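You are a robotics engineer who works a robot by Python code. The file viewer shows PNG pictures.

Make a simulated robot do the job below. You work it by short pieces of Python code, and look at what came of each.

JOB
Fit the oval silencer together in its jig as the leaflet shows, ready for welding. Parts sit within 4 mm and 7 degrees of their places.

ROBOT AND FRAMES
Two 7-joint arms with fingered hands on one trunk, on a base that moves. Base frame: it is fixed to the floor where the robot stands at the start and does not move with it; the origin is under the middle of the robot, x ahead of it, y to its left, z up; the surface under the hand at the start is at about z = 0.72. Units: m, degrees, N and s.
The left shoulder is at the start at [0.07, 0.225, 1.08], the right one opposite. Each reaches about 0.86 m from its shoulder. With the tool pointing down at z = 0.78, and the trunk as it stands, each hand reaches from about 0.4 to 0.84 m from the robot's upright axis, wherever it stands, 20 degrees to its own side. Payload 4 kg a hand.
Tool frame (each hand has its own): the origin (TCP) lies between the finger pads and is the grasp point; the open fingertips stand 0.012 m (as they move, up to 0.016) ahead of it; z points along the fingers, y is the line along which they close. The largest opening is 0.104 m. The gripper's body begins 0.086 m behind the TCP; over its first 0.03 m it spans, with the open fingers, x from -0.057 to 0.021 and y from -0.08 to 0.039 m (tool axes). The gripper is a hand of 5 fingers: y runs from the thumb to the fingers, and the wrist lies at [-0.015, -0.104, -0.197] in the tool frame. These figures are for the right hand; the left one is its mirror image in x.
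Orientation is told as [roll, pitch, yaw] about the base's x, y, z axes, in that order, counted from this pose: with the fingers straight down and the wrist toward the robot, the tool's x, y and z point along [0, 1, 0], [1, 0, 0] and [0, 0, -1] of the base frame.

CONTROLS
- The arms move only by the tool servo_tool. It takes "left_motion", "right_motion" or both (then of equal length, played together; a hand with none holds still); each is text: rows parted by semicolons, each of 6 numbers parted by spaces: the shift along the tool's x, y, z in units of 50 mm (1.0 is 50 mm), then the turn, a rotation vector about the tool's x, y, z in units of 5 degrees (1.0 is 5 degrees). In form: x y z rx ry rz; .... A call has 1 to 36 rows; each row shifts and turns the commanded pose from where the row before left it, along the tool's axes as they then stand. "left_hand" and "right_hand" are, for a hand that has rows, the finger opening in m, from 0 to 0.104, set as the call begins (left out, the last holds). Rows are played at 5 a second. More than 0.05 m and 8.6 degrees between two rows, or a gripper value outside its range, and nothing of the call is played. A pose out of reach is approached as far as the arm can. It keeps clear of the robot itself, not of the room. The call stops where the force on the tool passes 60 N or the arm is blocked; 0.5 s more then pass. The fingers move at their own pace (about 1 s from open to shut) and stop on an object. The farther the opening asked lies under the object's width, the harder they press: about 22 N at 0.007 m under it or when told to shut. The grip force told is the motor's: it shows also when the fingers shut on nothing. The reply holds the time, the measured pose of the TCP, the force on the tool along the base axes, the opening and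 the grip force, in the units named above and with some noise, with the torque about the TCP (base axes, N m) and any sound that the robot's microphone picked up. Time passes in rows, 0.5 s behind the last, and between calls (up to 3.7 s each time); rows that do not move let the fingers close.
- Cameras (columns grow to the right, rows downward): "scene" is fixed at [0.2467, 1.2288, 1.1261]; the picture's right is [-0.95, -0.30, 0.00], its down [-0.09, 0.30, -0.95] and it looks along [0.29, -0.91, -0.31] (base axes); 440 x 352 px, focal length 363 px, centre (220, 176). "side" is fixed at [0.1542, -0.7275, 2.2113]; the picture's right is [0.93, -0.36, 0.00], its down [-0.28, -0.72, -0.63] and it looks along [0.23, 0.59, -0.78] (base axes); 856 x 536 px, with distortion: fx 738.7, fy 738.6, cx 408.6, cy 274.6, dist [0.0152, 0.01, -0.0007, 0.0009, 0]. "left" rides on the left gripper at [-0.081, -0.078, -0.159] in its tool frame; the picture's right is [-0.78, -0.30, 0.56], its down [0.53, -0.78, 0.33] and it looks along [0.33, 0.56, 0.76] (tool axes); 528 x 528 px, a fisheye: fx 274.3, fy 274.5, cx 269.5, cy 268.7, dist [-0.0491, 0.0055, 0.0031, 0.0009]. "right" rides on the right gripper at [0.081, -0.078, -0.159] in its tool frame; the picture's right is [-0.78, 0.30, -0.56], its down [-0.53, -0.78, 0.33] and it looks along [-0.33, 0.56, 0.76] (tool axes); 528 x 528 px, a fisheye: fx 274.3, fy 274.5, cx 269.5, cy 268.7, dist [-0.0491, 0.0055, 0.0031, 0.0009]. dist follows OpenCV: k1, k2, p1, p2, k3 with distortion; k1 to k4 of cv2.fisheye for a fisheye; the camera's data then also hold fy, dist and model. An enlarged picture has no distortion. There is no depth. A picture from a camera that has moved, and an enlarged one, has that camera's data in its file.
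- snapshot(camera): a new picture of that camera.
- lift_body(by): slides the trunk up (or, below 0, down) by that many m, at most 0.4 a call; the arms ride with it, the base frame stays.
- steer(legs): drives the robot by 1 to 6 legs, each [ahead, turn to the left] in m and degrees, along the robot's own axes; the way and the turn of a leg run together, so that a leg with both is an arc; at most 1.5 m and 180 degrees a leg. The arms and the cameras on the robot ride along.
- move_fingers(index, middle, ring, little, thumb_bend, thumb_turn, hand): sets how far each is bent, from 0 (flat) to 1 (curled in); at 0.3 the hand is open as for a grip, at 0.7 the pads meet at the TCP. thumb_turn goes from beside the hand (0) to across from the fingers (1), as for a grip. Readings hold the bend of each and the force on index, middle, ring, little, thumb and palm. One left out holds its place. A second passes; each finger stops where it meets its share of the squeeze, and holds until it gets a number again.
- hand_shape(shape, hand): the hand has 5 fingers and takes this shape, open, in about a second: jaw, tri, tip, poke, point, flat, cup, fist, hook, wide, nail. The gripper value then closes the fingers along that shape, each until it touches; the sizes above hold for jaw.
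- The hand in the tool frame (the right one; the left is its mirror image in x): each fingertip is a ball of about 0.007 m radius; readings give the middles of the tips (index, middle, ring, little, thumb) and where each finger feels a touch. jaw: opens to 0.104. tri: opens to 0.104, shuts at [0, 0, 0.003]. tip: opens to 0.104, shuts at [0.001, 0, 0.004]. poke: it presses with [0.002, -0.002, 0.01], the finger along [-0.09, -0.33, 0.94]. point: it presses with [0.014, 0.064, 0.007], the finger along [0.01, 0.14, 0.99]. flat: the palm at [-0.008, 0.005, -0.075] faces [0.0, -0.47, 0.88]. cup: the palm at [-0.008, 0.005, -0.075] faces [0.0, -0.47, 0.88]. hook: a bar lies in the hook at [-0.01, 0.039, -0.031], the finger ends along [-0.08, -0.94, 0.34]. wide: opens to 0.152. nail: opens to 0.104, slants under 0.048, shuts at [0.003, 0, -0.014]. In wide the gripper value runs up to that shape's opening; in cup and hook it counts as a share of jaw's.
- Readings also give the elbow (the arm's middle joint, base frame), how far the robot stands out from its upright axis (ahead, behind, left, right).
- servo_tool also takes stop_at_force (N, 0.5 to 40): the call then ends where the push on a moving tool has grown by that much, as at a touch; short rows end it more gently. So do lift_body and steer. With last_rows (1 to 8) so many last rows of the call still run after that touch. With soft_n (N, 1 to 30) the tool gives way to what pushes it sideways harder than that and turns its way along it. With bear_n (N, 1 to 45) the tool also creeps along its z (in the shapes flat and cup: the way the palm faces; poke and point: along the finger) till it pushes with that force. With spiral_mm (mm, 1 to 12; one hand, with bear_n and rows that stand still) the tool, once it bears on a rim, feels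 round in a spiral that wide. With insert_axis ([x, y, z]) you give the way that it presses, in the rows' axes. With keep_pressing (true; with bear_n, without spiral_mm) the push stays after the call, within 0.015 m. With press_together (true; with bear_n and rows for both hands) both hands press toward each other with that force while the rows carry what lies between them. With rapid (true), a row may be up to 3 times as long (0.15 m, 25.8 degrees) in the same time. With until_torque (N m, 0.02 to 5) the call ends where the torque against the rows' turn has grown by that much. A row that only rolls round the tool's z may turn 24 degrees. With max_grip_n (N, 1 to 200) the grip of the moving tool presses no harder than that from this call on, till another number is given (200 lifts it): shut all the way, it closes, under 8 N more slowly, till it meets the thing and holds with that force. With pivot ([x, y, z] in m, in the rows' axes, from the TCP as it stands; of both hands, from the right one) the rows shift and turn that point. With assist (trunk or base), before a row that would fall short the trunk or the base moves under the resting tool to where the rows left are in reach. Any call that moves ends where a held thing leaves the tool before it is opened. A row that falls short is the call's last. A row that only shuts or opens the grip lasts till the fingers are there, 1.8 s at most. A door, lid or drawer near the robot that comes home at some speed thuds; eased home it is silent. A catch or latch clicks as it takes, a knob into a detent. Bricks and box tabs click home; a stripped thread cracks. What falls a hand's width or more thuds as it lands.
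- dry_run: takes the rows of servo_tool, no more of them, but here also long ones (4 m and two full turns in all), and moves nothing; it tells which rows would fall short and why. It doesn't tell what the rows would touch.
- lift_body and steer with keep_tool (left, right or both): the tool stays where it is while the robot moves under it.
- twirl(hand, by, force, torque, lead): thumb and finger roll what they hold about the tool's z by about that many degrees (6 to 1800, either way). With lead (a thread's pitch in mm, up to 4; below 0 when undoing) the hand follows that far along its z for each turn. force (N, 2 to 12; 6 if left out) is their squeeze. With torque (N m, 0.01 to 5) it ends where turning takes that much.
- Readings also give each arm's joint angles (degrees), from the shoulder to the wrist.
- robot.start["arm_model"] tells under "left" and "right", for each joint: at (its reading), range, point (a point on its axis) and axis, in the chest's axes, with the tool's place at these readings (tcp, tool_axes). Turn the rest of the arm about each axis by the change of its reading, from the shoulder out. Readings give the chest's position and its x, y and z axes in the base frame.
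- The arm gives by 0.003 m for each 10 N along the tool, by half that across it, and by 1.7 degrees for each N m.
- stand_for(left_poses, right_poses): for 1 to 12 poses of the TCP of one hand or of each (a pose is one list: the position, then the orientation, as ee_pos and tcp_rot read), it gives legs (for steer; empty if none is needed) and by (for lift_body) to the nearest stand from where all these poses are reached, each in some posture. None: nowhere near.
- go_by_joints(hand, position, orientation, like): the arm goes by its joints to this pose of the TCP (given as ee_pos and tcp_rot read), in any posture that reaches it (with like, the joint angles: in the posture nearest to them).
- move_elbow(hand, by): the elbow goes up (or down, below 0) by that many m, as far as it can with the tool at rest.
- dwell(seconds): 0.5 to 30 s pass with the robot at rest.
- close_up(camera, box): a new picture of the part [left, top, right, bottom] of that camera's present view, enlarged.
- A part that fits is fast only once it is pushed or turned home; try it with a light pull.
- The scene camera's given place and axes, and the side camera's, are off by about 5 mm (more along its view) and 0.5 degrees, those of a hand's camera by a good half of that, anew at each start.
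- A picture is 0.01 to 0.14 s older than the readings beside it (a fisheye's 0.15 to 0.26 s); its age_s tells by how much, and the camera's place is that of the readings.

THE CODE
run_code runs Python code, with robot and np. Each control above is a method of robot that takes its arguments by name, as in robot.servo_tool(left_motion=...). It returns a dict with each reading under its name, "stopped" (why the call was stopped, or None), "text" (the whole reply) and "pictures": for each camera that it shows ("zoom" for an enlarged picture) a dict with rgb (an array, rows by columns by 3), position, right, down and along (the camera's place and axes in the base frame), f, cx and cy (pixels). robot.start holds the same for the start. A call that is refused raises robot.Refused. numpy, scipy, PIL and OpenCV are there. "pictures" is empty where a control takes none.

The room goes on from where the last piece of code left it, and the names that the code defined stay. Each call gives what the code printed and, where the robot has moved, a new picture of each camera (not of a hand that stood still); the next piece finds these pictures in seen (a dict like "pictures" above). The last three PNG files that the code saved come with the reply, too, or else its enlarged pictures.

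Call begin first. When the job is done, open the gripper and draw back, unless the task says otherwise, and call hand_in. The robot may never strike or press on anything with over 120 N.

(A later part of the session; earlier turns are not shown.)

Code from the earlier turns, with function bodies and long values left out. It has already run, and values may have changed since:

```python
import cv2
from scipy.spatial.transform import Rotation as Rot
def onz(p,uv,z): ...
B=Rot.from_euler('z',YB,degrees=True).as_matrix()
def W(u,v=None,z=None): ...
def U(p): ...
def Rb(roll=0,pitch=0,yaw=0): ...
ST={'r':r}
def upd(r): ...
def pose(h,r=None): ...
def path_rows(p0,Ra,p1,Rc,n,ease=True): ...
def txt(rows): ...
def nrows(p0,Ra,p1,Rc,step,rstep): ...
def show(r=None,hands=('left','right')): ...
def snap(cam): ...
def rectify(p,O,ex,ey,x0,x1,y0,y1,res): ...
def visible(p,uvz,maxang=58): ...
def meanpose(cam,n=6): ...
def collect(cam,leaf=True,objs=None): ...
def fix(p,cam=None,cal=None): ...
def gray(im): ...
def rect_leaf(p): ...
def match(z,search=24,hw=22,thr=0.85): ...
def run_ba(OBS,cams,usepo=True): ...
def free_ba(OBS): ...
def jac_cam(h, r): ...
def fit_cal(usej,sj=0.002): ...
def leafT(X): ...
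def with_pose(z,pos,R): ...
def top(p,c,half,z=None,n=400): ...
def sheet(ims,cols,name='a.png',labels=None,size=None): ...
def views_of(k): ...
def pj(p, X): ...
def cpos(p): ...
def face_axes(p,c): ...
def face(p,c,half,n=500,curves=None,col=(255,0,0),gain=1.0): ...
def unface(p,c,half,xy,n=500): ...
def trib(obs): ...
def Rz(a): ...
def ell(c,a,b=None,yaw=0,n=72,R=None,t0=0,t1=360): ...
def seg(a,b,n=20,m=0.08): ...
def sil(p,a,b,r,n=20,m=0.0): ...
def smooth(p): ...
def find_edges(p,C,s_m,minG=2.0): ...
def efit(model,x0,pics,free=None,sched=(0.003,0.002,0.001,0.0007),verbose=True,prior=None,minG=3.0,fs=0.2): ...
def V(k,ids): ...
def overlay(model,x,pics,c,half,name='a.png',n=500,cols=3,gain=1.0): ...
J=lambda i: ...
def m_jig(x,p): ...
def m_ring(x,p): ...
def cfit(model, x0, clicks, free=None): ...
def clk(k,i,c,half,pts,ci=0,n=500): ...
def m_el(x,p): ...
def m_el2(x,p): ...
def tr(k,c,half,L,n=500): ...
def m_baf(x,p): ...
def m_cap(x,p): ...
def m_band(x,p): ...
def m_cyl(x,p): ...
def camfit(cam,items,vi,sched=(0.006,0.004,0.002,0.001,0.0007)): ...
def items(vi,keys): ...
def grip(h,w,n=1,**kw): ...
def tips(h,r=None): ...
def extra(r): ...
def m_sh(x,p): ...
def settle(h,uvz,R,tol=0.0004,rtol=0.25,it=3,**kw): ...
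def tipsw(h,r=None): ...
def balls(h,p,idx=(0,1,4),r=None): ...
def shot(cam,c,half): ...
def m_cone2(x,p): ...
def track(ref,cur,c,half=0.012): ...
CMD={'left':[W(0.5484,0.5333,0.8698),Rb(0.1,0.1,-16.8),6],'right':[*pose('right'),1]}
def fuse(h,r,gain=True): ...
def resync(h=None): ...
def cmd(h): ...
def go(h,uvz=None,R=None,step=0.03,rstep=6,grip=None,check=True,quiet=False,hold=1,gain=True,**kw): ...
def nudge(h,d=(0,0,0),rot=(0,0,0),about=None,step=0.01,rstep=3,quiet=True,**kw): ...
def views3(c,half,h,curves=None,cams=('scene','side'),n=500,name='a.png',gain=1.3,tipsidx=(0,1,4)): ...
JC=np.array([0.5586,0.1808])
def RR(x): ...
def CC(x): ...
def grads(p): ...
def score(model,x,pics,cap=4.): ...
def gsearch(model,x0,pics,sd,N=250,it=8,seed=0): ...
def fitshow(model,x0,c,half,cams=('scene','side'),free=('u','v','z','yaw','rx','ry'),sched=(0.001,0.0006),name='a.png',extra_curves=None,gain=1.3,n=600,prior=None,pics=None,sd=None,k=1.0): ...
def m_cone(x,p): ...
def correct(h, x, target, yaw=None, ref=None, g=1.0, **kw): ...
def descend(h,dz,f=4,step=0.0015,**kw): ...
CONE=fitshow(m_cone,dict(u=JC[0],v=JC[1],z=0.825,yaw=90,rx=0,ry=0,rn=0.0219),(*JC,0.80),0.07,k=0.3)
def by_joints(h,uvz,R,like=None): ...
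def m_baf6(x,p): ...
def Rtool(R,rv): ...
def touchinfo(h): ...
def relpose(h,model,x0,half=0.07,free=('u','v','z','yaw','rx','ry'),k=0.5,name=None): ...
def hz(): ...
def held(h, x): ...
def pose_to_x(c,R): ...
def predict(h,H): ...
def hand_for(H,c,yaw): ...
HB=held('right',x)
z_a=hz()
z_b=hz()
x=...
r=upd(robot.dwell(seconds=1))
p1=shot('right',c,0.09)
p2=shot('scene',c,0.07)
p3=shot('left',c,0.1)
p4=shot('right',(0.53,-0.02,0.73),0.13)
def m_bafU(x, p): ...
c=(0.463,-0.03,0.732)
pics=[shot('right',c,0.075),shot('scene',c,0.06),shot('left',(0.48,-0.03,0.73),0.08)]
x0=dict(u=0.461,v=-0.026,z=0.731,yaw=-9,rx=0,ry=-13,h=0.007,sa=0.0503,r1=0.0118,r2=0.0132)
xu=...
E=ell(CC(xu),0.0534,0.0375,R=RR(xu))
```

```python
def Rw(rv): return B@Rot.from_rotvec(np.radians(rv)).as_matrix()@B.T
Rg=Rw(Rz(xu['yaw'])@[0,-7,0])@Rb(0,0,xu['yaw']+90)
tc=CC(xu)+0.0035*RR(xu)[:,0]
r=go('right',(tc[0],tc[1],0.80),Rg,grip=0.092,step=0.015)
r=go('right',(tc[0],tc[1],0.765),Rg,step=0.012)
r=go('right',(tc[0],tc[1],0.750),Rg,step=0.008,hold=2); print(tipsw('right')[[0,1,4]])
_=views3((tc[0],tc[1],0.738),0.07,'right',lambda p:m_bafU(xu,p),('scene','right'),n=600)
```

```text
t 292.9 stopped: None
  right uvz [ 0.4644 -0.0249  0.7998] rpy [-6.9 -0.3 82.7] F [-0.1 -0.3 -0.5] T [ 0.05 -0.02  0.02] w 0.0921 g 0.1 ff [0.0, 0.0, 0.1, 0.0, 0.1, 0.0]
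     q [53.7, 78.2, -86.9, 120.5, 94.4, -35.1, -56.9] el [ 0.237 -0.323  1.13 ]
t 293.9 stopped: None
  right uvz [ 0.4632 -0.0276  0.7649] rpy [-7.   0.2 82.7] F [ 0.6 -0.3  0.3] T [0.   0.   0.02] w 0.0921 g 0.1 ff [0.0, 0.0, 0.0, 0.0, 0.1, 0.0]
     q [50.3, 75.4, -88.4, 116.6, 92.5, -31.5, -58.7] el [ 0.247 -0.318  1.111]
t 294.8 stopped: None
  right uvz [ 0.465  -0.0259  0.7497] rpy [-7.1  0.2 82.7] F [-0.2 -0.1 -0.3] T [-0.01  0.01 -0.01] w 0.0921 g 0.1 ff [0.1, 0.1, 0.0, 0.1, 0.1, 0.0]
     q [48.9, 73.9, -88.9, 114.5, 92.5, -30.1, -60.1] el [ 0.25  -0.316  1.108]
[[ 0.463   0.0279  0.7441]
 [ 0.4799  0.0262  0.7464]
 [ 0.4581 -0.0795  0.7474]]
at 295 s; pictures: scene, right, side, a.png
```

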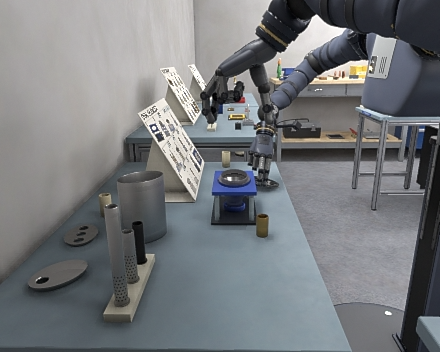

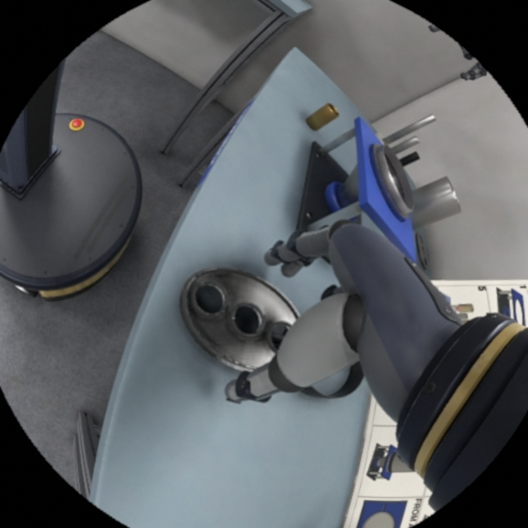

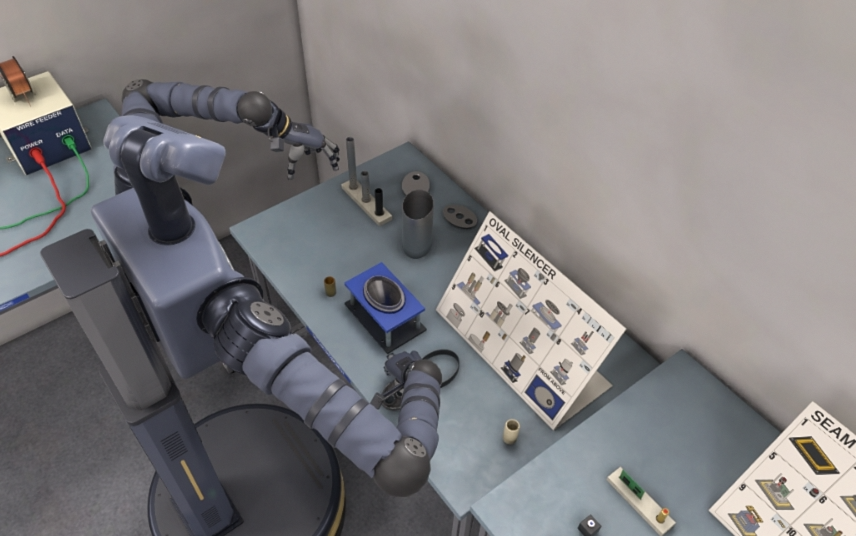

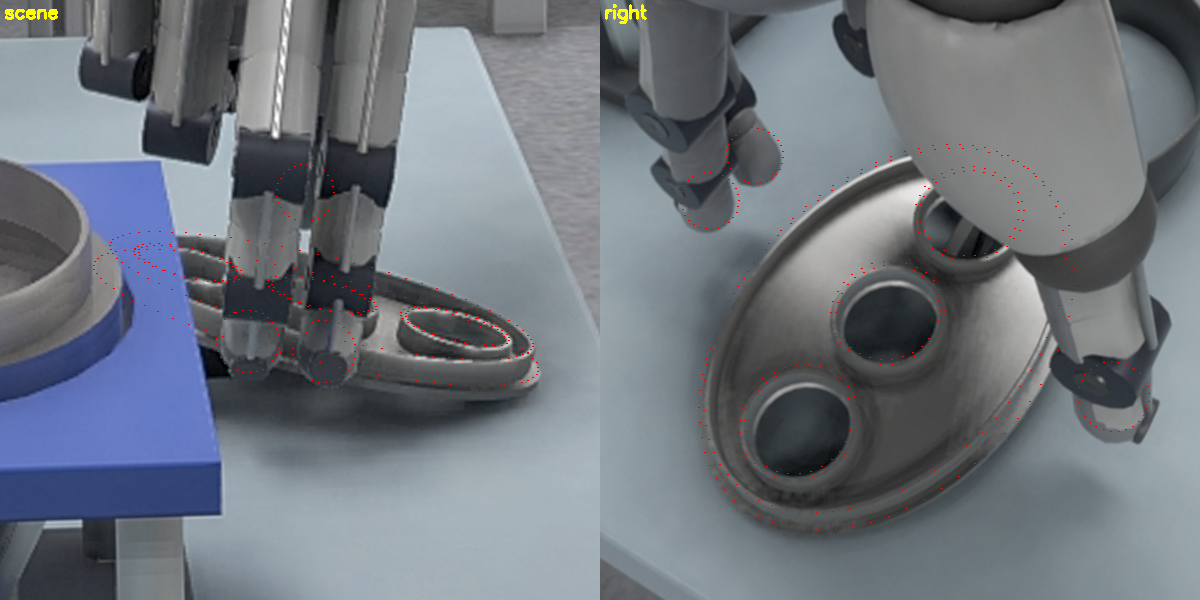

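```python
p_,R_=CMD['right'][:2]
r=go('right',U(p_),Rtool(R_,[-1.2,0,0]),gain=False,quiet=True)
st=descend('right',0.022,2.0,step=0.001); touchinfo('right'); print(tipsw('right')[[0,1,4]])
r=grip('right',0.078,4,max_grip_n=4); touchinfo('right')
r=grip('right',0.05,8,max_grip_n=12); show(r,('right',)); touchinfo('right')
r=nudge('right',(0,0,0.006),step=0.002,hold=3,quiet=False); touchinfo('right')
xh=fitshow(m_bafU,dict(xu,z=xu['z']+0.006),(0.46,-0.025,0.74),0.065,cams=('scene','right'),sd=dict(u=0.0015,v=0.0015,z=0.002,yaw=2,rx=2,ry=3))
```

```text
>> stopped in row 22 (right hand): the force on the tool changed by as much as was asked; the commanded pose now lies on the row's line, as far along as the tool got
stopped: stopped in row 22 (right hand): the force on the tool changed by as much as was asked; the commanded pose now lies on the row's line, as far along as the tool got
t 300.9 stopped: None
  right uvz [ 0.4657 -0.0266  0.7311] rpy [-7.3 -0.9 82.9] F [-0.1 -0.6  0.5] T [-0.05  0.04 -0.02] w 0.0907 g 0.1 ff [0.4, 0.0, 0.0, 0.1, 0.6, 0.0]
     q [49.6, 72.2, -92.6, 111.5, 96.1, -26.6, -64.9] el [ 0.259 -0.311  1.099]
     idx c [ 9.9 53.6  3.9] touch-c [-0.5 -0.1  6.3] F 0.4
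     mid c [-7.7 53.6  4.1] touch-c None F 0.0
     thb c [  0.3 -54.    2.5] touch-c [0.6 0.6 7.7] F 0.6
[[ 0.4631  0.0278  0.7268]
 [ 0.4804  0.0256  0.7289]
 [ 0.4591 -0.0802  0.7277]]
     idx c [ 9.5 45.   4.1] touch-c [3.2 4.5 6.3] F 1.9
     mid c [-8.2 43.6  3.4] touch-c None F 0.0
     thb c [ -0.9 -45.8   3.4] touch-c [ 4.2 -4.9  8. ] F 2.0
t 304.1 stopped: None
  right uvz [ 0.4659 -0.0274  0.7323] rpy [-7.3 -0.9 82.8] F [ 0.1 -0.6  4.4] T [-0.04  0.04 -0.03] w 0.0572 g 12.2 ff [10.6, 2.5, 0.0, 0.0, 13.9, 0.0]
     q [49.8, 72.3, -92.5, 111.7, 96.1, -26.8, -64.7] el [ 0.257 -0.311  1.102]
     idx c [ 8.4 39.3  3.7] touch-c [ 2.6  1.8 -7.3] F 10.6
     mid c [-9.5 29.9  3.4] touch-c [  2.4   8.9 -15.7] F 2.5
     thb c [ -0.7 -37.6   3.4] touch-c [ 1.1  1.5 -2. ] F 13.9
t 305.4 stopped: None
  right uvz [ 0.4652 -0.0267  0.7368] rpy [-7.3 -0.9 82.9] F [-0.1  0.1 -1. ] T [ 0.01 -0.01 -0.03] w 0.0579 g 12.2 ff [10.2, 1.4, 0.0, 0.0, 11.8, 0.1]
     q [50.0, 72.9, -92.3, 112.5, 95.8, -27.1, -64.2] el [ 0.256 -0.313  1.103]
     idx c [ 8.4 39.3  3.7] touch-c [  1.9   0.6 -14.2] F 10.2
     mid c [-8.6 28.9  3. ] touch-c [  1.7   9.2 -16.3] F 1.4
     thb c [ -0.5 -38.    3.1] touch-c [ 1.7  4.7 -4.2] F 11.8
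{'u': 0.4593, 'v': -0.02, 'z': 0.7358, 'yaw': -2.8277, 'rx': 13.8196, 'ry': -21.1887} | mad mm [(0.37, 199), (0.25, 184)]
at 305 s; pictures: scene, right, side, a.png
```

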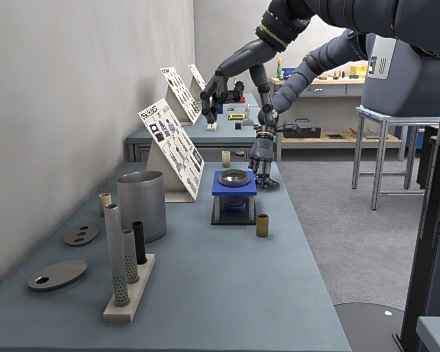

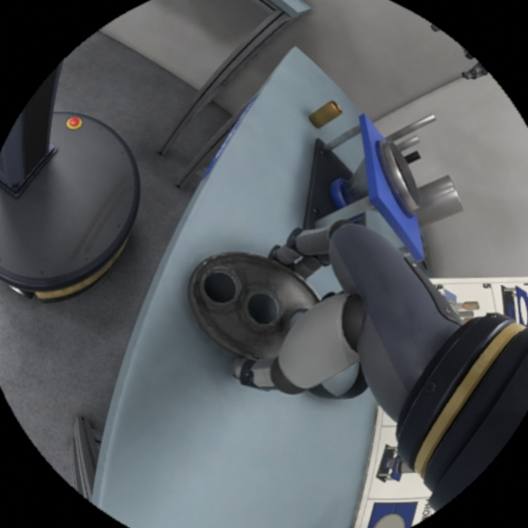

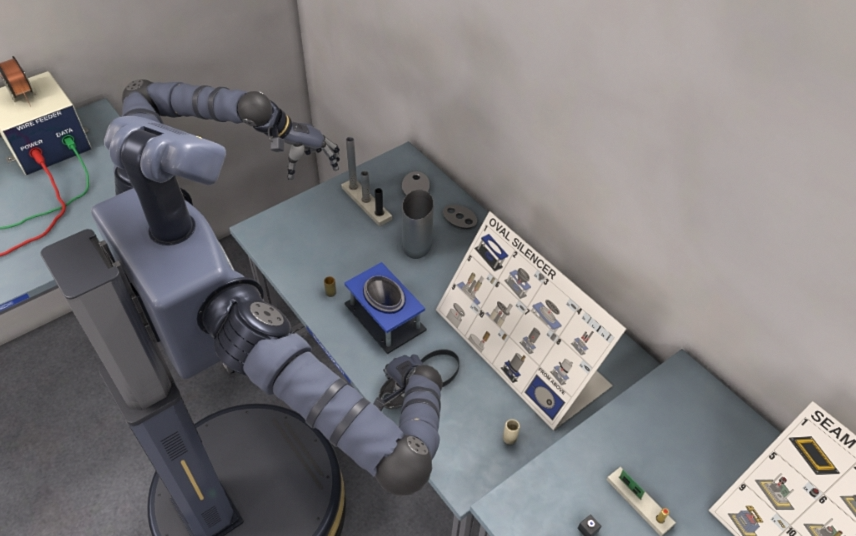

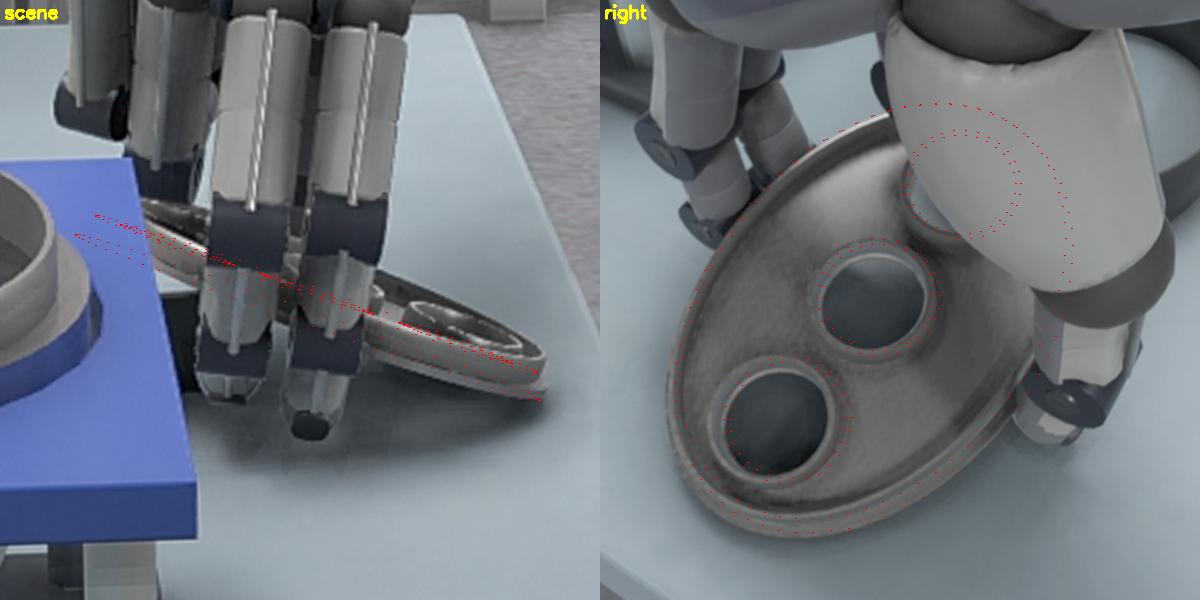

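```python
r=nudge('right',(0,0,0.015),step=0.003,hold=3,quiet=False); touchinfo('right')
pics=[shot(c_,(0.46,-0.025,0.76),0.07) for c_ in('scene','right')]
best=None
for s_ in range(3):
    xx=gsearch(m_bafU,dict(xu,u=0.462,v=-0.021,z=0.76,yaw=-6,rx=8,ry=-19),pics,dict(u=0.002,v=0.002,z=0.003,yaw=3,rx=3,ry=3),N=400,it=12,seed=s_); sc=score(m_bafU,xx,pics); print(sc)
    if best is None or sc>best[0]: best=(sc,xx)
xh=fitshow(m_bafU,best[1],(0.46,-0.025,0.76),0.065,pics=pics,k=0.2)
```

```text
t 307.1 stopped: None
  right uvz [ 0.4653 -0.0269  0.7509] rpy [-7.3 -0.9 82.9] F [ 0.2  0.  -0.9] T [-0.   -0.05 -0.01] w 0.0573 g 11.9 ff [10.4, 1.6, 0.1, 0.0, 12.1, 0.1]
     q [51.1, 74.2, -91.4, 114.4, 95.4, -28.7, -62.6] el [ 0.253 -0.315  1.11 ]
     idx c [ 8.4 39.3  3.7] touch-c [  2.4  -0.1 -13.8] F 10.4
     mid c [-8.6 28.9  3. ] touch-c [  1.5  10.9 -17.1] F 1.6
     thb c [ -1.4 -36.    3.4] touch-c [ 1.2  2.8 -4.5] F 12.1
361.7934390694588
360.5848970171124
360.6237916941845
{'u': 0.4566, 'v': -0.021, 'z': 0.7539, 'yaw': -5.4624, 'rx': 5.0393, 'ry': -20.6579} | mad mm [(0.34, 216), (0.19, 193)]
at 307 s; pictures: scene, right, side, a.png
```

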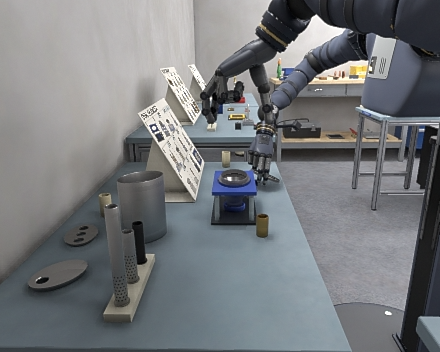

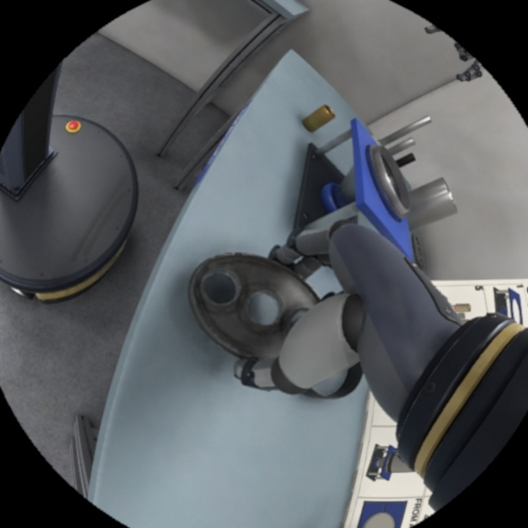

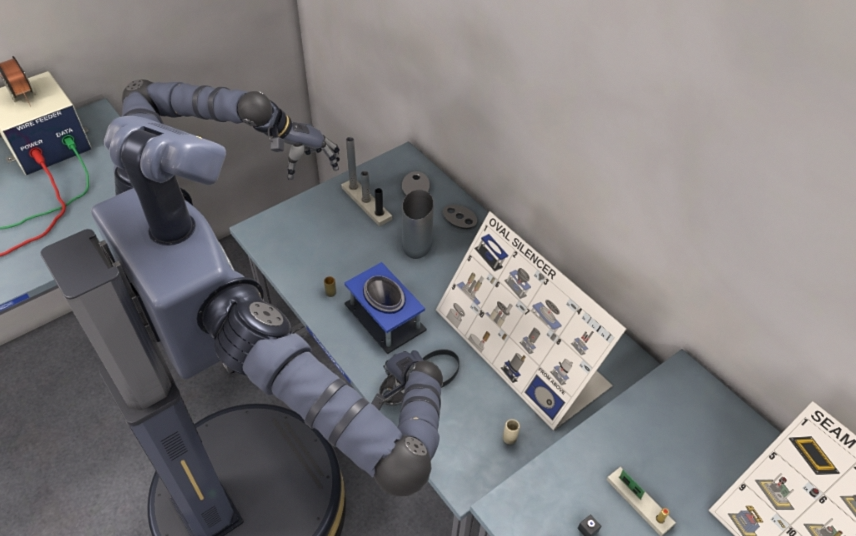

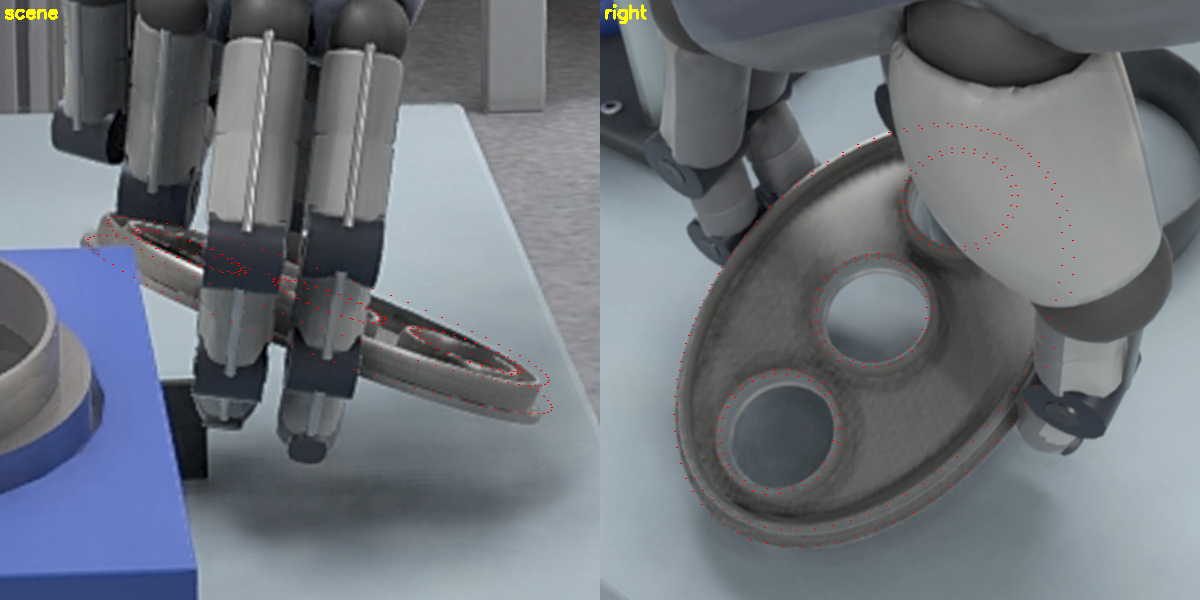

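```python
xh=fitshow(m_bafU,xh,(0.46,-0.025,0.76),0.065,cams=('right',),k=0.15,name=None)
def held_meas(h,x):
    p,R=pose(h); R=B.T@R; return (R.T@(CC(x)-U(p)),R.T@RR(x))
HG=held_meas('right',xh); print(HG)
def Rx(a): return Rot.from_euler('x',a,degrees=True).as_matrix()
def Ry(a): return Rot.from_euler('y',a,degrees=True).as_matrix()
def hand_forR(H,c,Rp):
    R=Rp@H[1].T; return np.array(c)-R@H[0],B@R
def dry_path(h,way,step=0.05,rstep=12):
    p0,Ra=CMD[h][:2]; rows=[]
    for uvz,R in way:
        p1=W(uvz); rows+=path_rows(p0,Ra,p1,R,nrows(p0,Ra,p1,R,step,rstep),ease=False); p0,Ra=p1,R
    d=robot.dry_run(**{h+'_motion':txt(rows)}); return len(rows),d['text'].split('\n')[0]
for al in(80,90,100,115):
    c=(0.55,0.0,0.98)
    print(al,'R',dry_path('right',[hand_forR(HG,(0.53,-0.03,0.9),Rx(20)),hand_forR(HG,c,Rx(al))]))
    Rt=B@Rx(al)@np.array([[0,1,0],[1,0,0],[0,0,-1.]]).T@np.diag([-1,1,-1.])
    print('   L',np.round(B.T@Rt,2).T.tolist(),dry_path('left',[((0.55,0.2,1.0),Rt),(c,Rt)]))
```

```text
{'u': 0.4562, 'v': -0.0216, 'z': 0.755, 'yaw': -6.2779, 'rx': 4.4632, 'ry': -21.8647} | mad mm [(0.14, 190)]
(array([ 0.0091,  0.0042, -0.0052]), array([[-0.9707,  0.023 ,  0.2391],
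       [-0.0028,  0.9943, -0.1068],
       [-0.2402, -0.1043, -0.9651]]))
80 R (9, 'every row is in reach')
   L [[-0.0, -0.17, -0.98], [1.0, -0.0, 0.0], [0.0, -0.98, 0.17]] (14, 'every row is in reach')
90 R (10, 'every row is in reach')
   L [[0.0, -0.0, -1.0], [1.0, -0.0, 0.0], [0.0, -1.0, 0.0]] (13, 'every row is in reach')
100 R (11, 'every row is in reach')
   L [[-0.0, 0.17, -0.98], [1.0, -0.0, 0.0], [0.0, -0.98, -0.17]] (12, 'every row is in reach')
115 R (12, 'every row is in reach')
   L [[-0.0, 0.42, -0.91], [1.0, -0.0, 0.0], [-0.0, -0.91, -0.42]] (11, 'every row is in reach')
at 307 s; pictures: scene, side, 940_zoom.png
```

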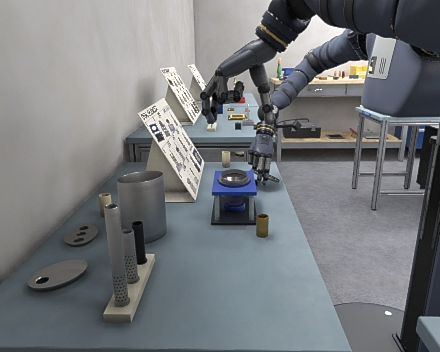

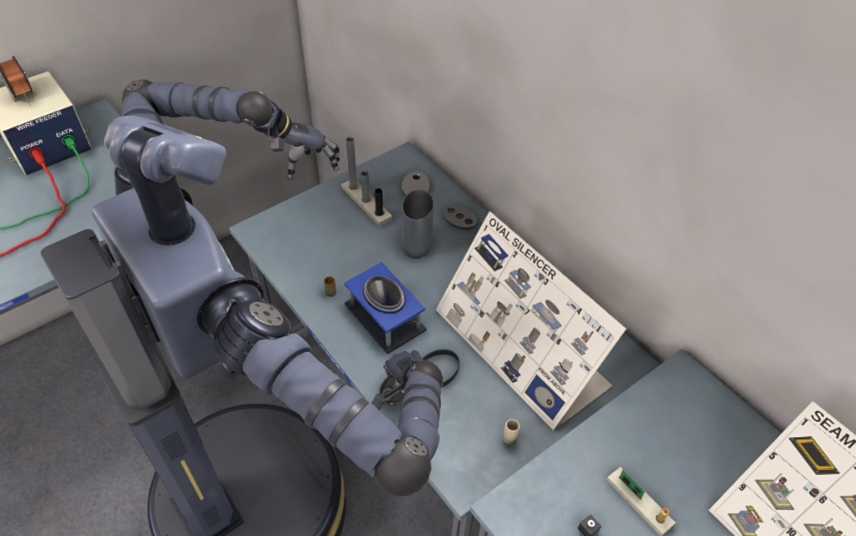

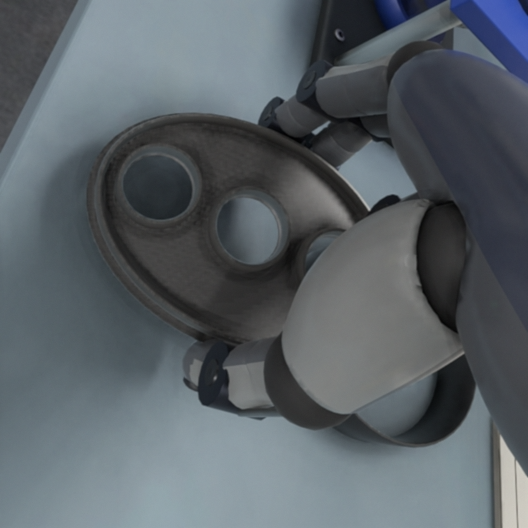

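```python
box=[170,225,350,405]; z_a=hz()
r=nudge('right',(0,0,0.012),step=0.004)
r=nudge('right',(0.02,-0.11,0),step=0.012)
for rot in[(25,0,0),(-25,0,0),(0,15,0),(0,-15,0),(0,0,20),(0,0,-20)]:
    r=nudge('right',(0,0,0),rot,rstep=4)
    print(rot,r['stopped'],r['right_grip_width'],r['right_finger forces'])
    if r['stopped']: break
r=upd(robot.dwell(seconds=5)); show(r,('right',)); touchinfo('right'); z_b=hz()
sheet([z_a['rgb'],z_b['rgb'],cv2.absdiff(z_a['rgb'],z_b['rgb'])*2],3)
```

```text
(25, 0, 0) None 0.0559 [10.3, 1.4, 0.0, 0.0, 12.1, 0.1]
(-25, 0, 0) None 0.0555 [10.7, 1.5, 0.1, 0.1, 12.0, 0.1]
(0, 15, 0) None 0.0555 [10.5, 1.5, 0.2, 0.0, 12.1, 0.0]
(0, -15, 0) None 0.0567 [10.8, 1.4, 0.2, 0.0, 12.2, 0.0]
(0, 0, 20) None 0.0567 [11.2, 1.2, 0.2, 0.0, 12.4, 0.0]
(0, 0, -20) None 0.0567 [11.1, 1.3, 0.2, 0.1, 12.3, 0.0]
t 325.0 stopped: None
  right uvz [ 0.486  -0.1368  0.7645] rpy [-7.1 -1.  82.9] F [ 0.1 -0.1 -1.3] T [-0.   -0.01 -0.01] w 0.0556 g 12.2 ff [11.0, 1.8, 0.2, 0.0, 12.1, 0.0]
     q [44.2, 81.1, -80.0, 100.8, 122.9, -40.6, -94.8] el [ 0.219 -0.328  1.133]
     idx c [ 8.2 39.1  3.7] touch-c [ -0.1   1.4 -14.6] F 11.0
     mid c [-8.6 28.6  2.8] touch-c [  2.4   9.9 -16.9] F 1.8
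     thb c [ -0.5 -37.1   2.7] touch-c [ 1.7  4.4 -5.4] F 12.1
at 325 s; pictures: scene, right, side, a.png
```

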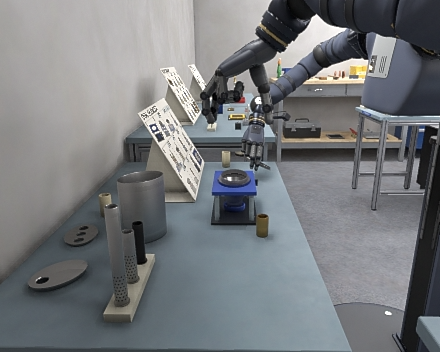

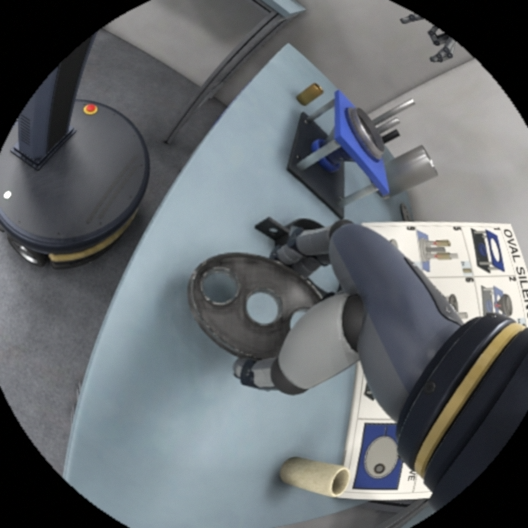

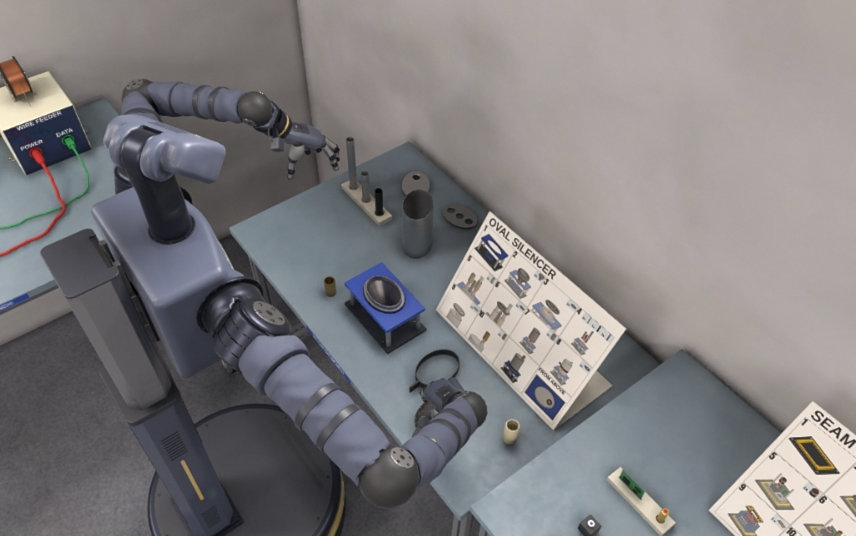

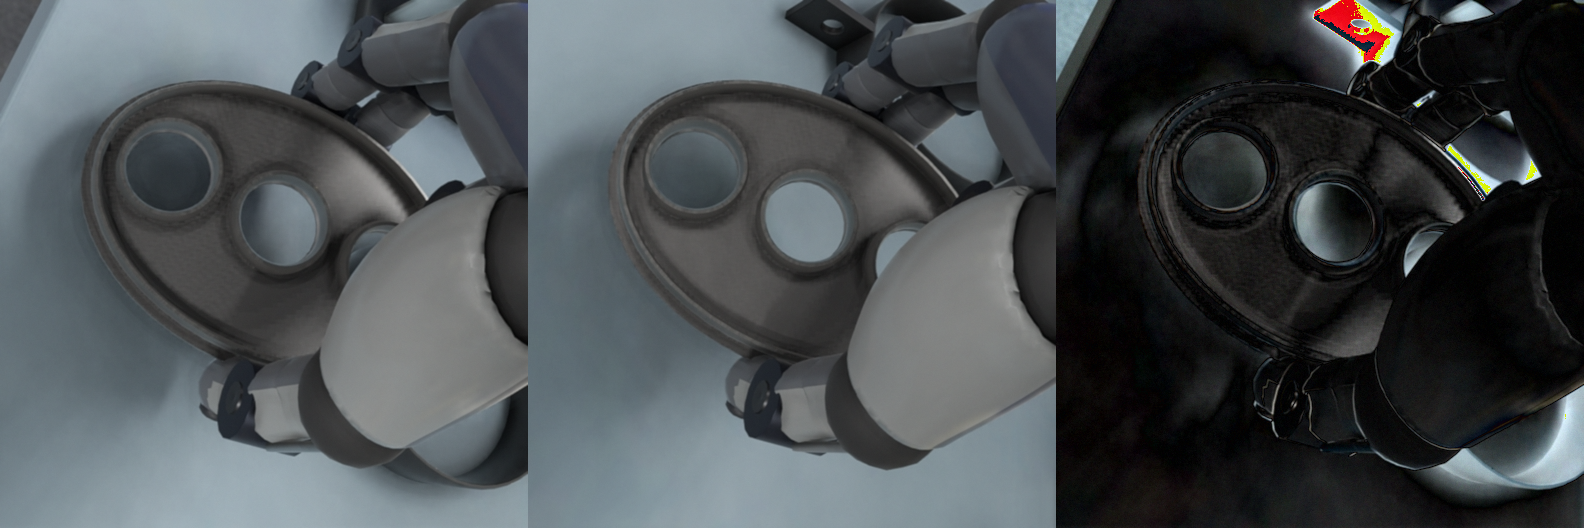

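```python
AL=105
def taker_R(Rb_): # baffle frame (z along skirt) -> tool frame: y along the long axis, z along skirt
    y=Rb_[:,0]; z=Rb_[:,2]; return B@np.c_[np.cross(y,z),y,z]
upd(robot.hand_shape(shape='tip',hand='left'))
r=go('left',(0.55,0.24,1.04),taker_R(Rx(AL)),grip=0.050,step=0.02,rstep=5)
for c,al in[((0.53,-0.08,0.85),15),((0.55,-0.03,0.93),55),((0.55,-0.02,0.98),AL)]:
    r=go('right',*hand_forR(HG,c,Rx(al)),step=0.012,rstep=3)
    if r['stopped']: break
touchinfo('right')
```

```text
t 329.5 stopped: None
  left uvz [0.5497 0.2386 1.0393] rpy [-74.8   0.1   0. ] F [ 0.2 -0.4  0.4] T [-0.02  0.04  0.02] w 0.0496 g 0.0 ff [0.1, 0.1, 0.1, 0.0, 0.1, 0.0]
     q [36.4, 53.8, -51.4, 132.4, 34.9, -28.1, 108.8] el [0.302 0.702 1.02 ]
t 331.8 stopped: None
  right uvz [ 0.5367 -0.0818  0.841 ] rpy [13.8 -9.2 90. ] F [ 0.1 -0.5 -1.7] T [-0.02  0.01 -0.02] w 0.0558 g 12.6 ff [10.9, 1.6, 0.3, 0.0, 12.2, 0.0]
     q [61.2, 63.9, -79.3, 82.2, 129.3, -76.1, -81.7] el [ 0.311 -0.29   1.103]
t 335.0 stopped: None
  right uvz [ 0.5588 -0.0284  0.9207] rpy [ 14.2 -48.8  89.8] F [ 0.7 -0.6 -1.4] T [ 0.05 -0.    0.  ] w 0.0555 g 11.5 ff [10.2, 1.6, 0.3, 0.0, 12.5, 0.0]
     q [46.7, 55.3, -58.8, 68.3, 156.7, -91.4, -94.8] el [ 0.32  -0.266  1.046]
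t 338.6 stopped: None
  right uvz [ 0.5583 -0.0128  0.9765] rpy [-167.1  -81.   -88.9] F [ 0.6  0.  -0.2] T [0.02 0.   0.  ] w 0.0555 g 11.8 ff [10.5, 0.8, 0.1, 0.0, 12.2, 0.0]
     q [27.3, 26.0, -14.0, 53.3, 165.0, -112.8, -85.6] el [ 0.324 -0.142  0.925]
     idx c [ 9.3 39.4  4.9] touch-c [ -1.1   0.4 -16.1] F 10.5
     mid c [-8.4 28.2  2.3] touch-c [  1.6   9.6 -18.2] F 0.8
     thb c [ -1.2 -36.6   3.5] touch-c [ 1.6  4.3 -6.7] F 12.2
at 339 s; pictures: scene, right, left, side
```

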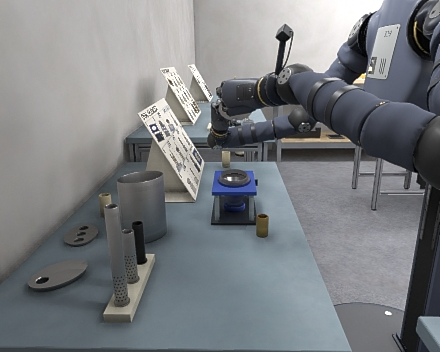

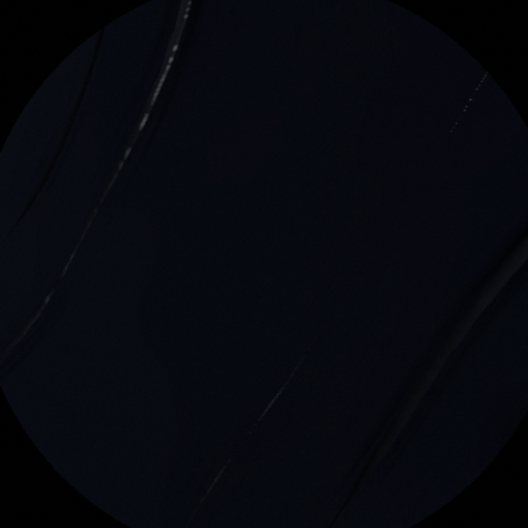

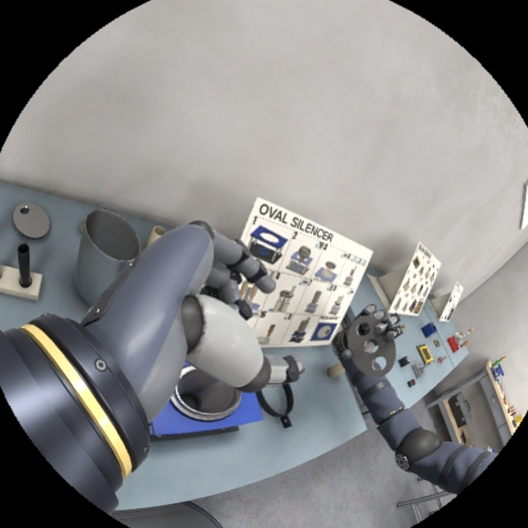

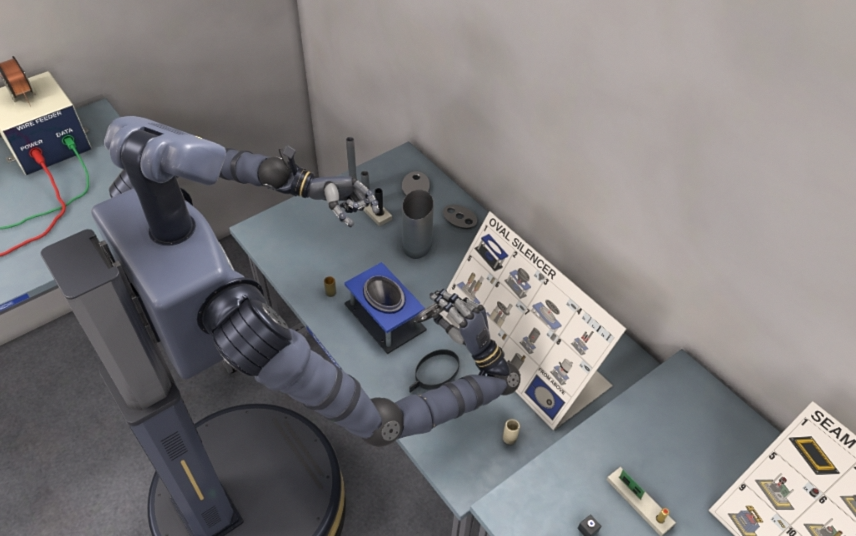

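```python
RH=Rz(-28)@Rx(100); CH=np.array([0.55,0.0,0.99])
print(dry_path('left',[(CH-0.12*RH[:,2],taker_R(RH)),(CH,taker_R(RH))]))
r=go('right',*hand_forR(HG,CH,RH),step=0.01,rstep=3,hold=3); touchinfo('right')
```

```text
(6, 'every row is in reach')
t 341.3 stopped: None
  right uvz [0.5611 0.0021 0.986 ] rpy [-166.4  -86.  -118. ] F [ 0.1 -0.2 -0.8] T [-0.06 -0.03 -0.03] w 0.0552 g 12.2 ff [10.5, 0.9, 0.1, 0.0, 12.1, 0.1]
     q [7.9, 17.4, 11.8, 81.7, 146.1, -88.0, -88.6] el [ 0.231 -0.104  0.87 ]
     idx c [ 9.3 39.4  4.9] touch-c [ -0.7   0.1 -16.5] F 10.5
     mid c [-8.4 28.2  2.3] touch-c [  1.3   9.8 -18.4] F 0.9
     thb c [ -1.2 -36.6   3.5] touch-c [ 1.6  3.8 -6.7] F 12.1
at 341 s; pictures: scene, right, side
```

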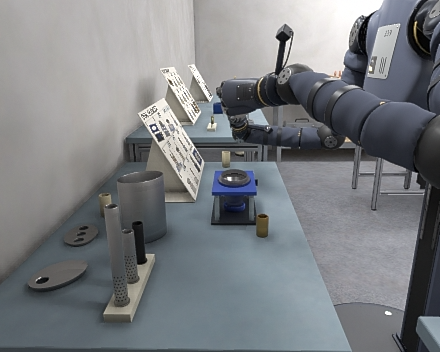

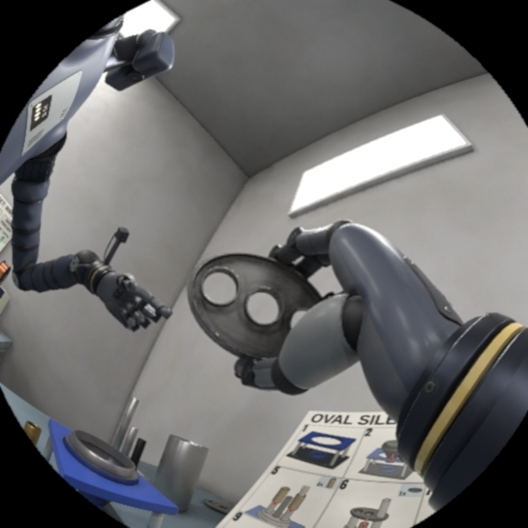

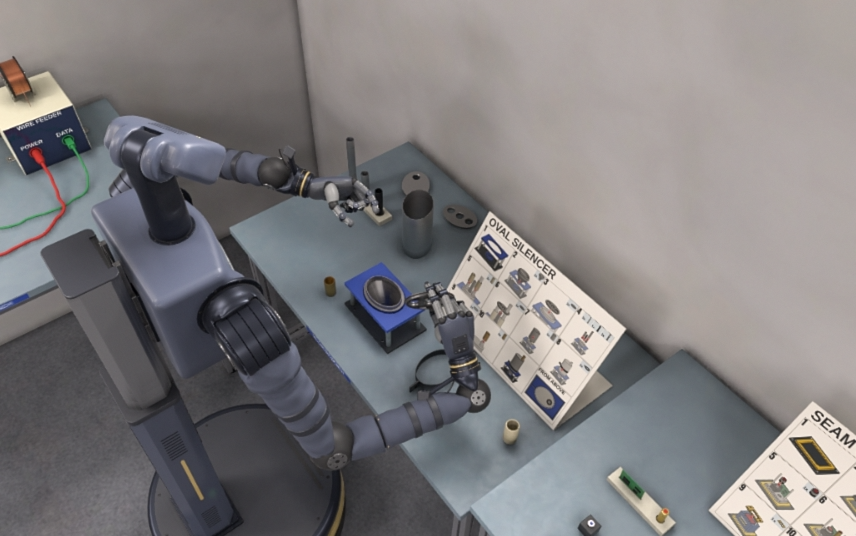

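```python
def RR(x): return Rot.from_rotvec(np.radians([x.get('rx',0),x.get('ry',0),0])).as_matrix()@Rz(x.get('yaw',0))@x.get('R0',np.eye(3))
r=go('left',CH-0.14*RH[:,2],taker_R(RH),step=0.02,rstep=4)
r=go('left',CH-0.055*RH[:,2],taker_R(RH),step=0.012,hold=2)
def m_both(x,p):
    return m_baf6(x,p) if (cpos(p)-CC(x))@RR(x)[:,2]<0 else m_bafU(x,p)
x0=dict(xu,u=CH[0],v=CH[1],z=CH[2],rx=0,ry=0,yaw=0,R0=RH)
xt=fitshow(m_both,x0,CH,0.065,cams=('left','right','scene','side'),sd=dict(u=0.002,v=0.002,z=0.002,yaw=2,rx=2,ry=2),n=600)
```

```text
t 343.6 stopped: None
  left uvz [0.6159 0.1216 1.0144] rpy [-79.7  -0.1 -27.9] F [ 0.5  0.3 -0.1] T [0.02 0.   0.04] w 0.0497 g 0.1 ff [0.0, 0.0, 0.1, 0.0, 0.1, 0.0]
     q [96.6, 24.1, -126.3, 90.2, 58.8, 30.5, 115.4] el [0.475 0.568 1.202]
t 345.7 stopped: None
  left uvz [0.5762 0.0474 0.999 ] rpy [-79.7   0.  -27.9] F [ 0.4 -0.1  0.5] T [ 0.05 -0.02  0.  ] w 0.0497 g 0.1 ff [0.0, 0.1, 0.1, 0.0, 0.1, 0.0]
     q [86.9, 19.1, -114.3, 92.6, 67.8, 17.7, 99.9] el [0.486 0.535 1.154]
{'u': 0.5511, 'v': -0.0025, 'z': 0.9881, 'yaw': -2.4866, 'rx': 1.8289, 'ry': -0.2882} | mad mm [(0.18, 143), (0.22, 162), (0.37, 59), (0.21, 200)]
at 346 s; pictures: scene, left, side, a.png
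```

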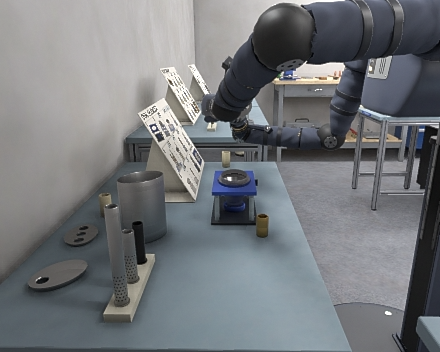

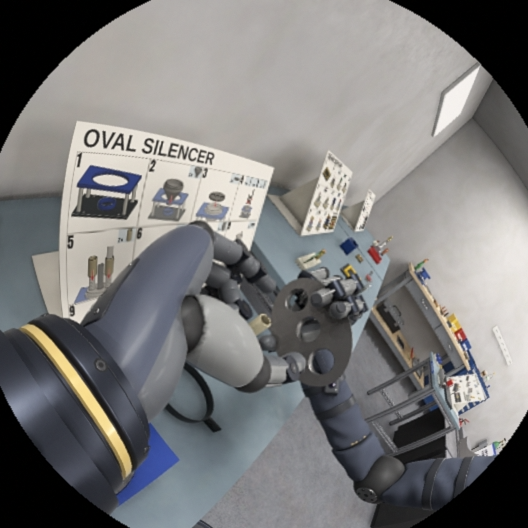

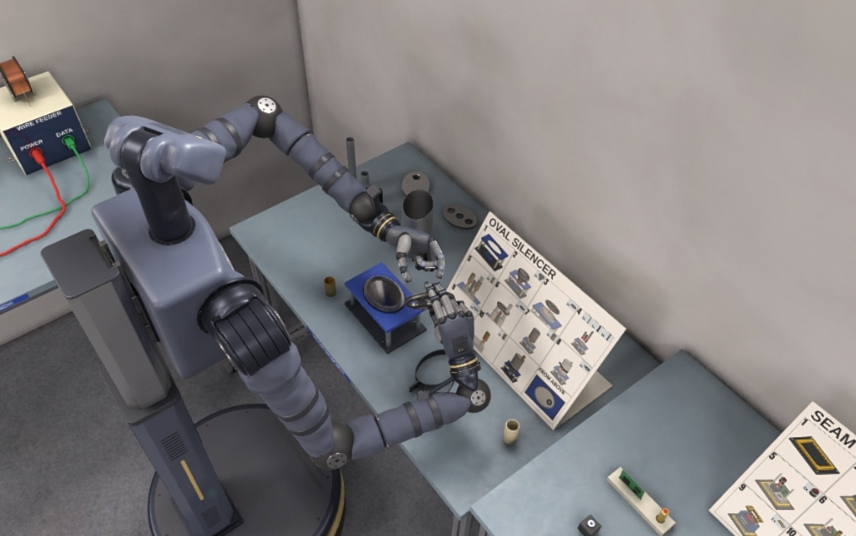

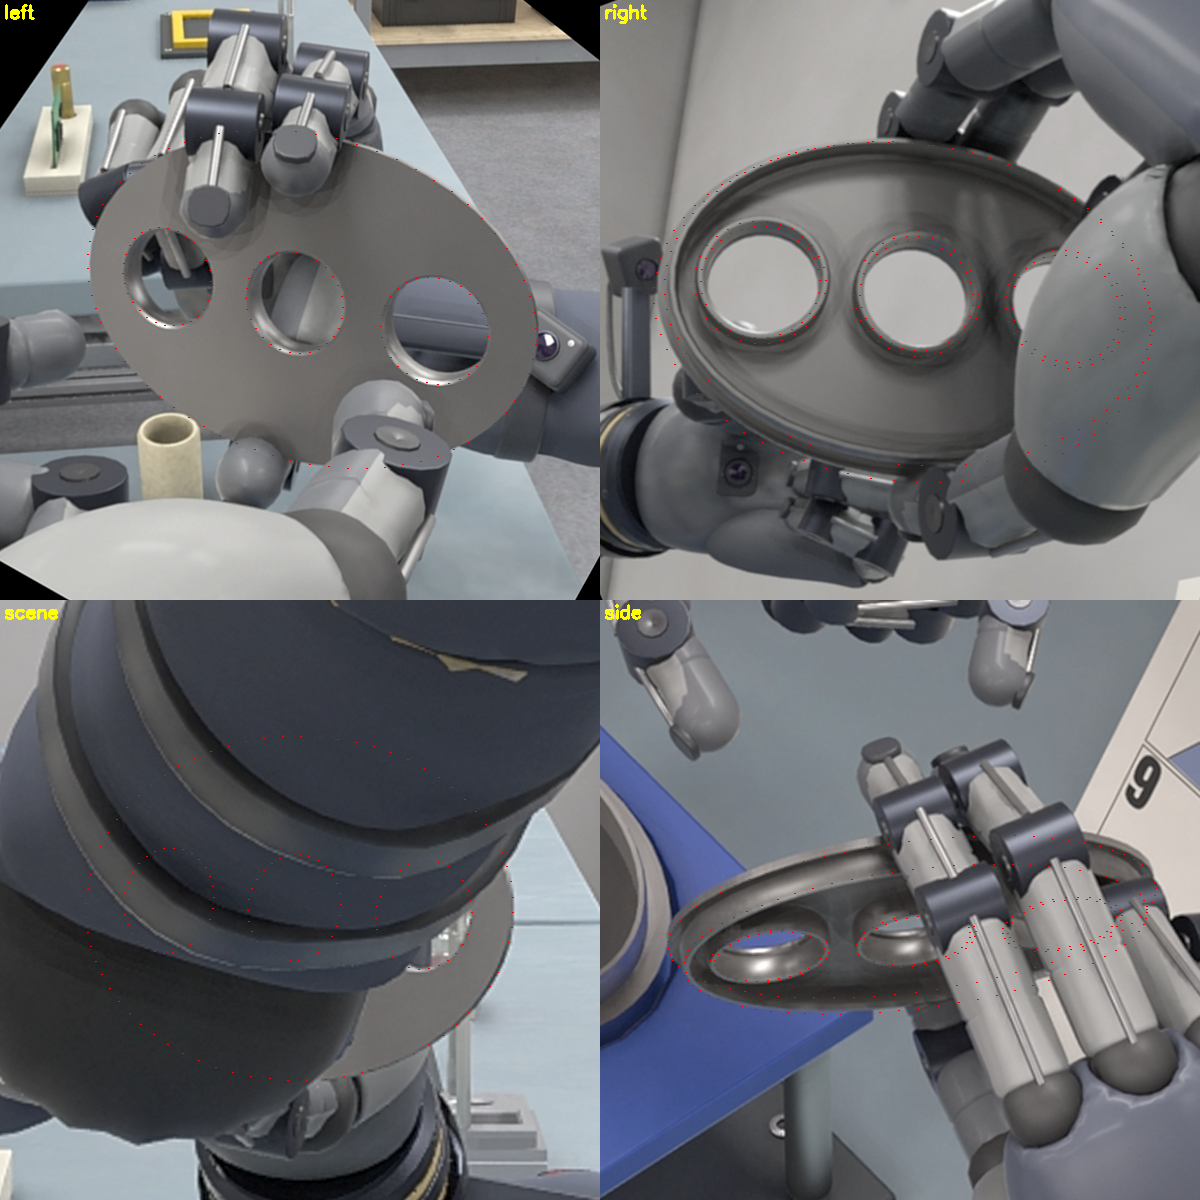

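```python
Rb_=RR(xt); Rt=taker_R(Rb_)
r=go('left',CC(xt)-0.017*Rb_[:,2],Rt,step=0.008,hold=2,stop_at_force=3)
xt=fitshow(m_both,xt,CH,0.055,cams=('left','right','side'),k=0.3,n=600,extra_curves=lambda p:balls('left',p,(0,4)))
print('tips in baffle frame',(tipsw('left')[[0,4]]-CC(xt))@RR(xt)*1000)
xl=fitshow(m_both,xt,CH,0.055,pics=ST['pics'][:1],k=0.2,name=None); print('by left cam',(tipsw('left')[[0,4]]-CC(xl))@RR(xl)*1000)
```

```text
t 348.7 stopped: None
  left uvz [0.56   0.0132 0.9912] rpy [-78.3   0.4 -30.6] F [0.  0.2 0.1] T [ 0.02 -0.01 -0.03] w 0.0497 g 0.0 ff [0.0, 0.1, 0.0, 0.0, 0.0, 0.0]
     q [86.2, 13.6, -114.0, 89.8, 67.4, 16.1, 100.3] el [0.492 0.505 1.151]
{'u': 0.5516, 'v': -0.0015, 'z': 0.9872, 'yaw': -1.6687, 'rx': 2.3405, 'ry': -0.4964} | mad mm [(0.18, 117), (0.27, 181), (0.24, 214)]
tips in baffle frame [[ 31.5297   1.1642 -12.972 ]
 [-32.8368   0.2653 -15.3293]]
{'u': 0.5511, 'v': -0.0028, 'z': 0.9868, 'yaw': -0.858, 'rx': 0.6817, 'ry': -0.4705} | mad mm [(0.2, 126)]
by left cam [[ 31.583    1.2493 -13.851 ]
 [-32.7415   1.1366 -17.2788]]
at 349 s; pictures: scene, left, side, a.png
```

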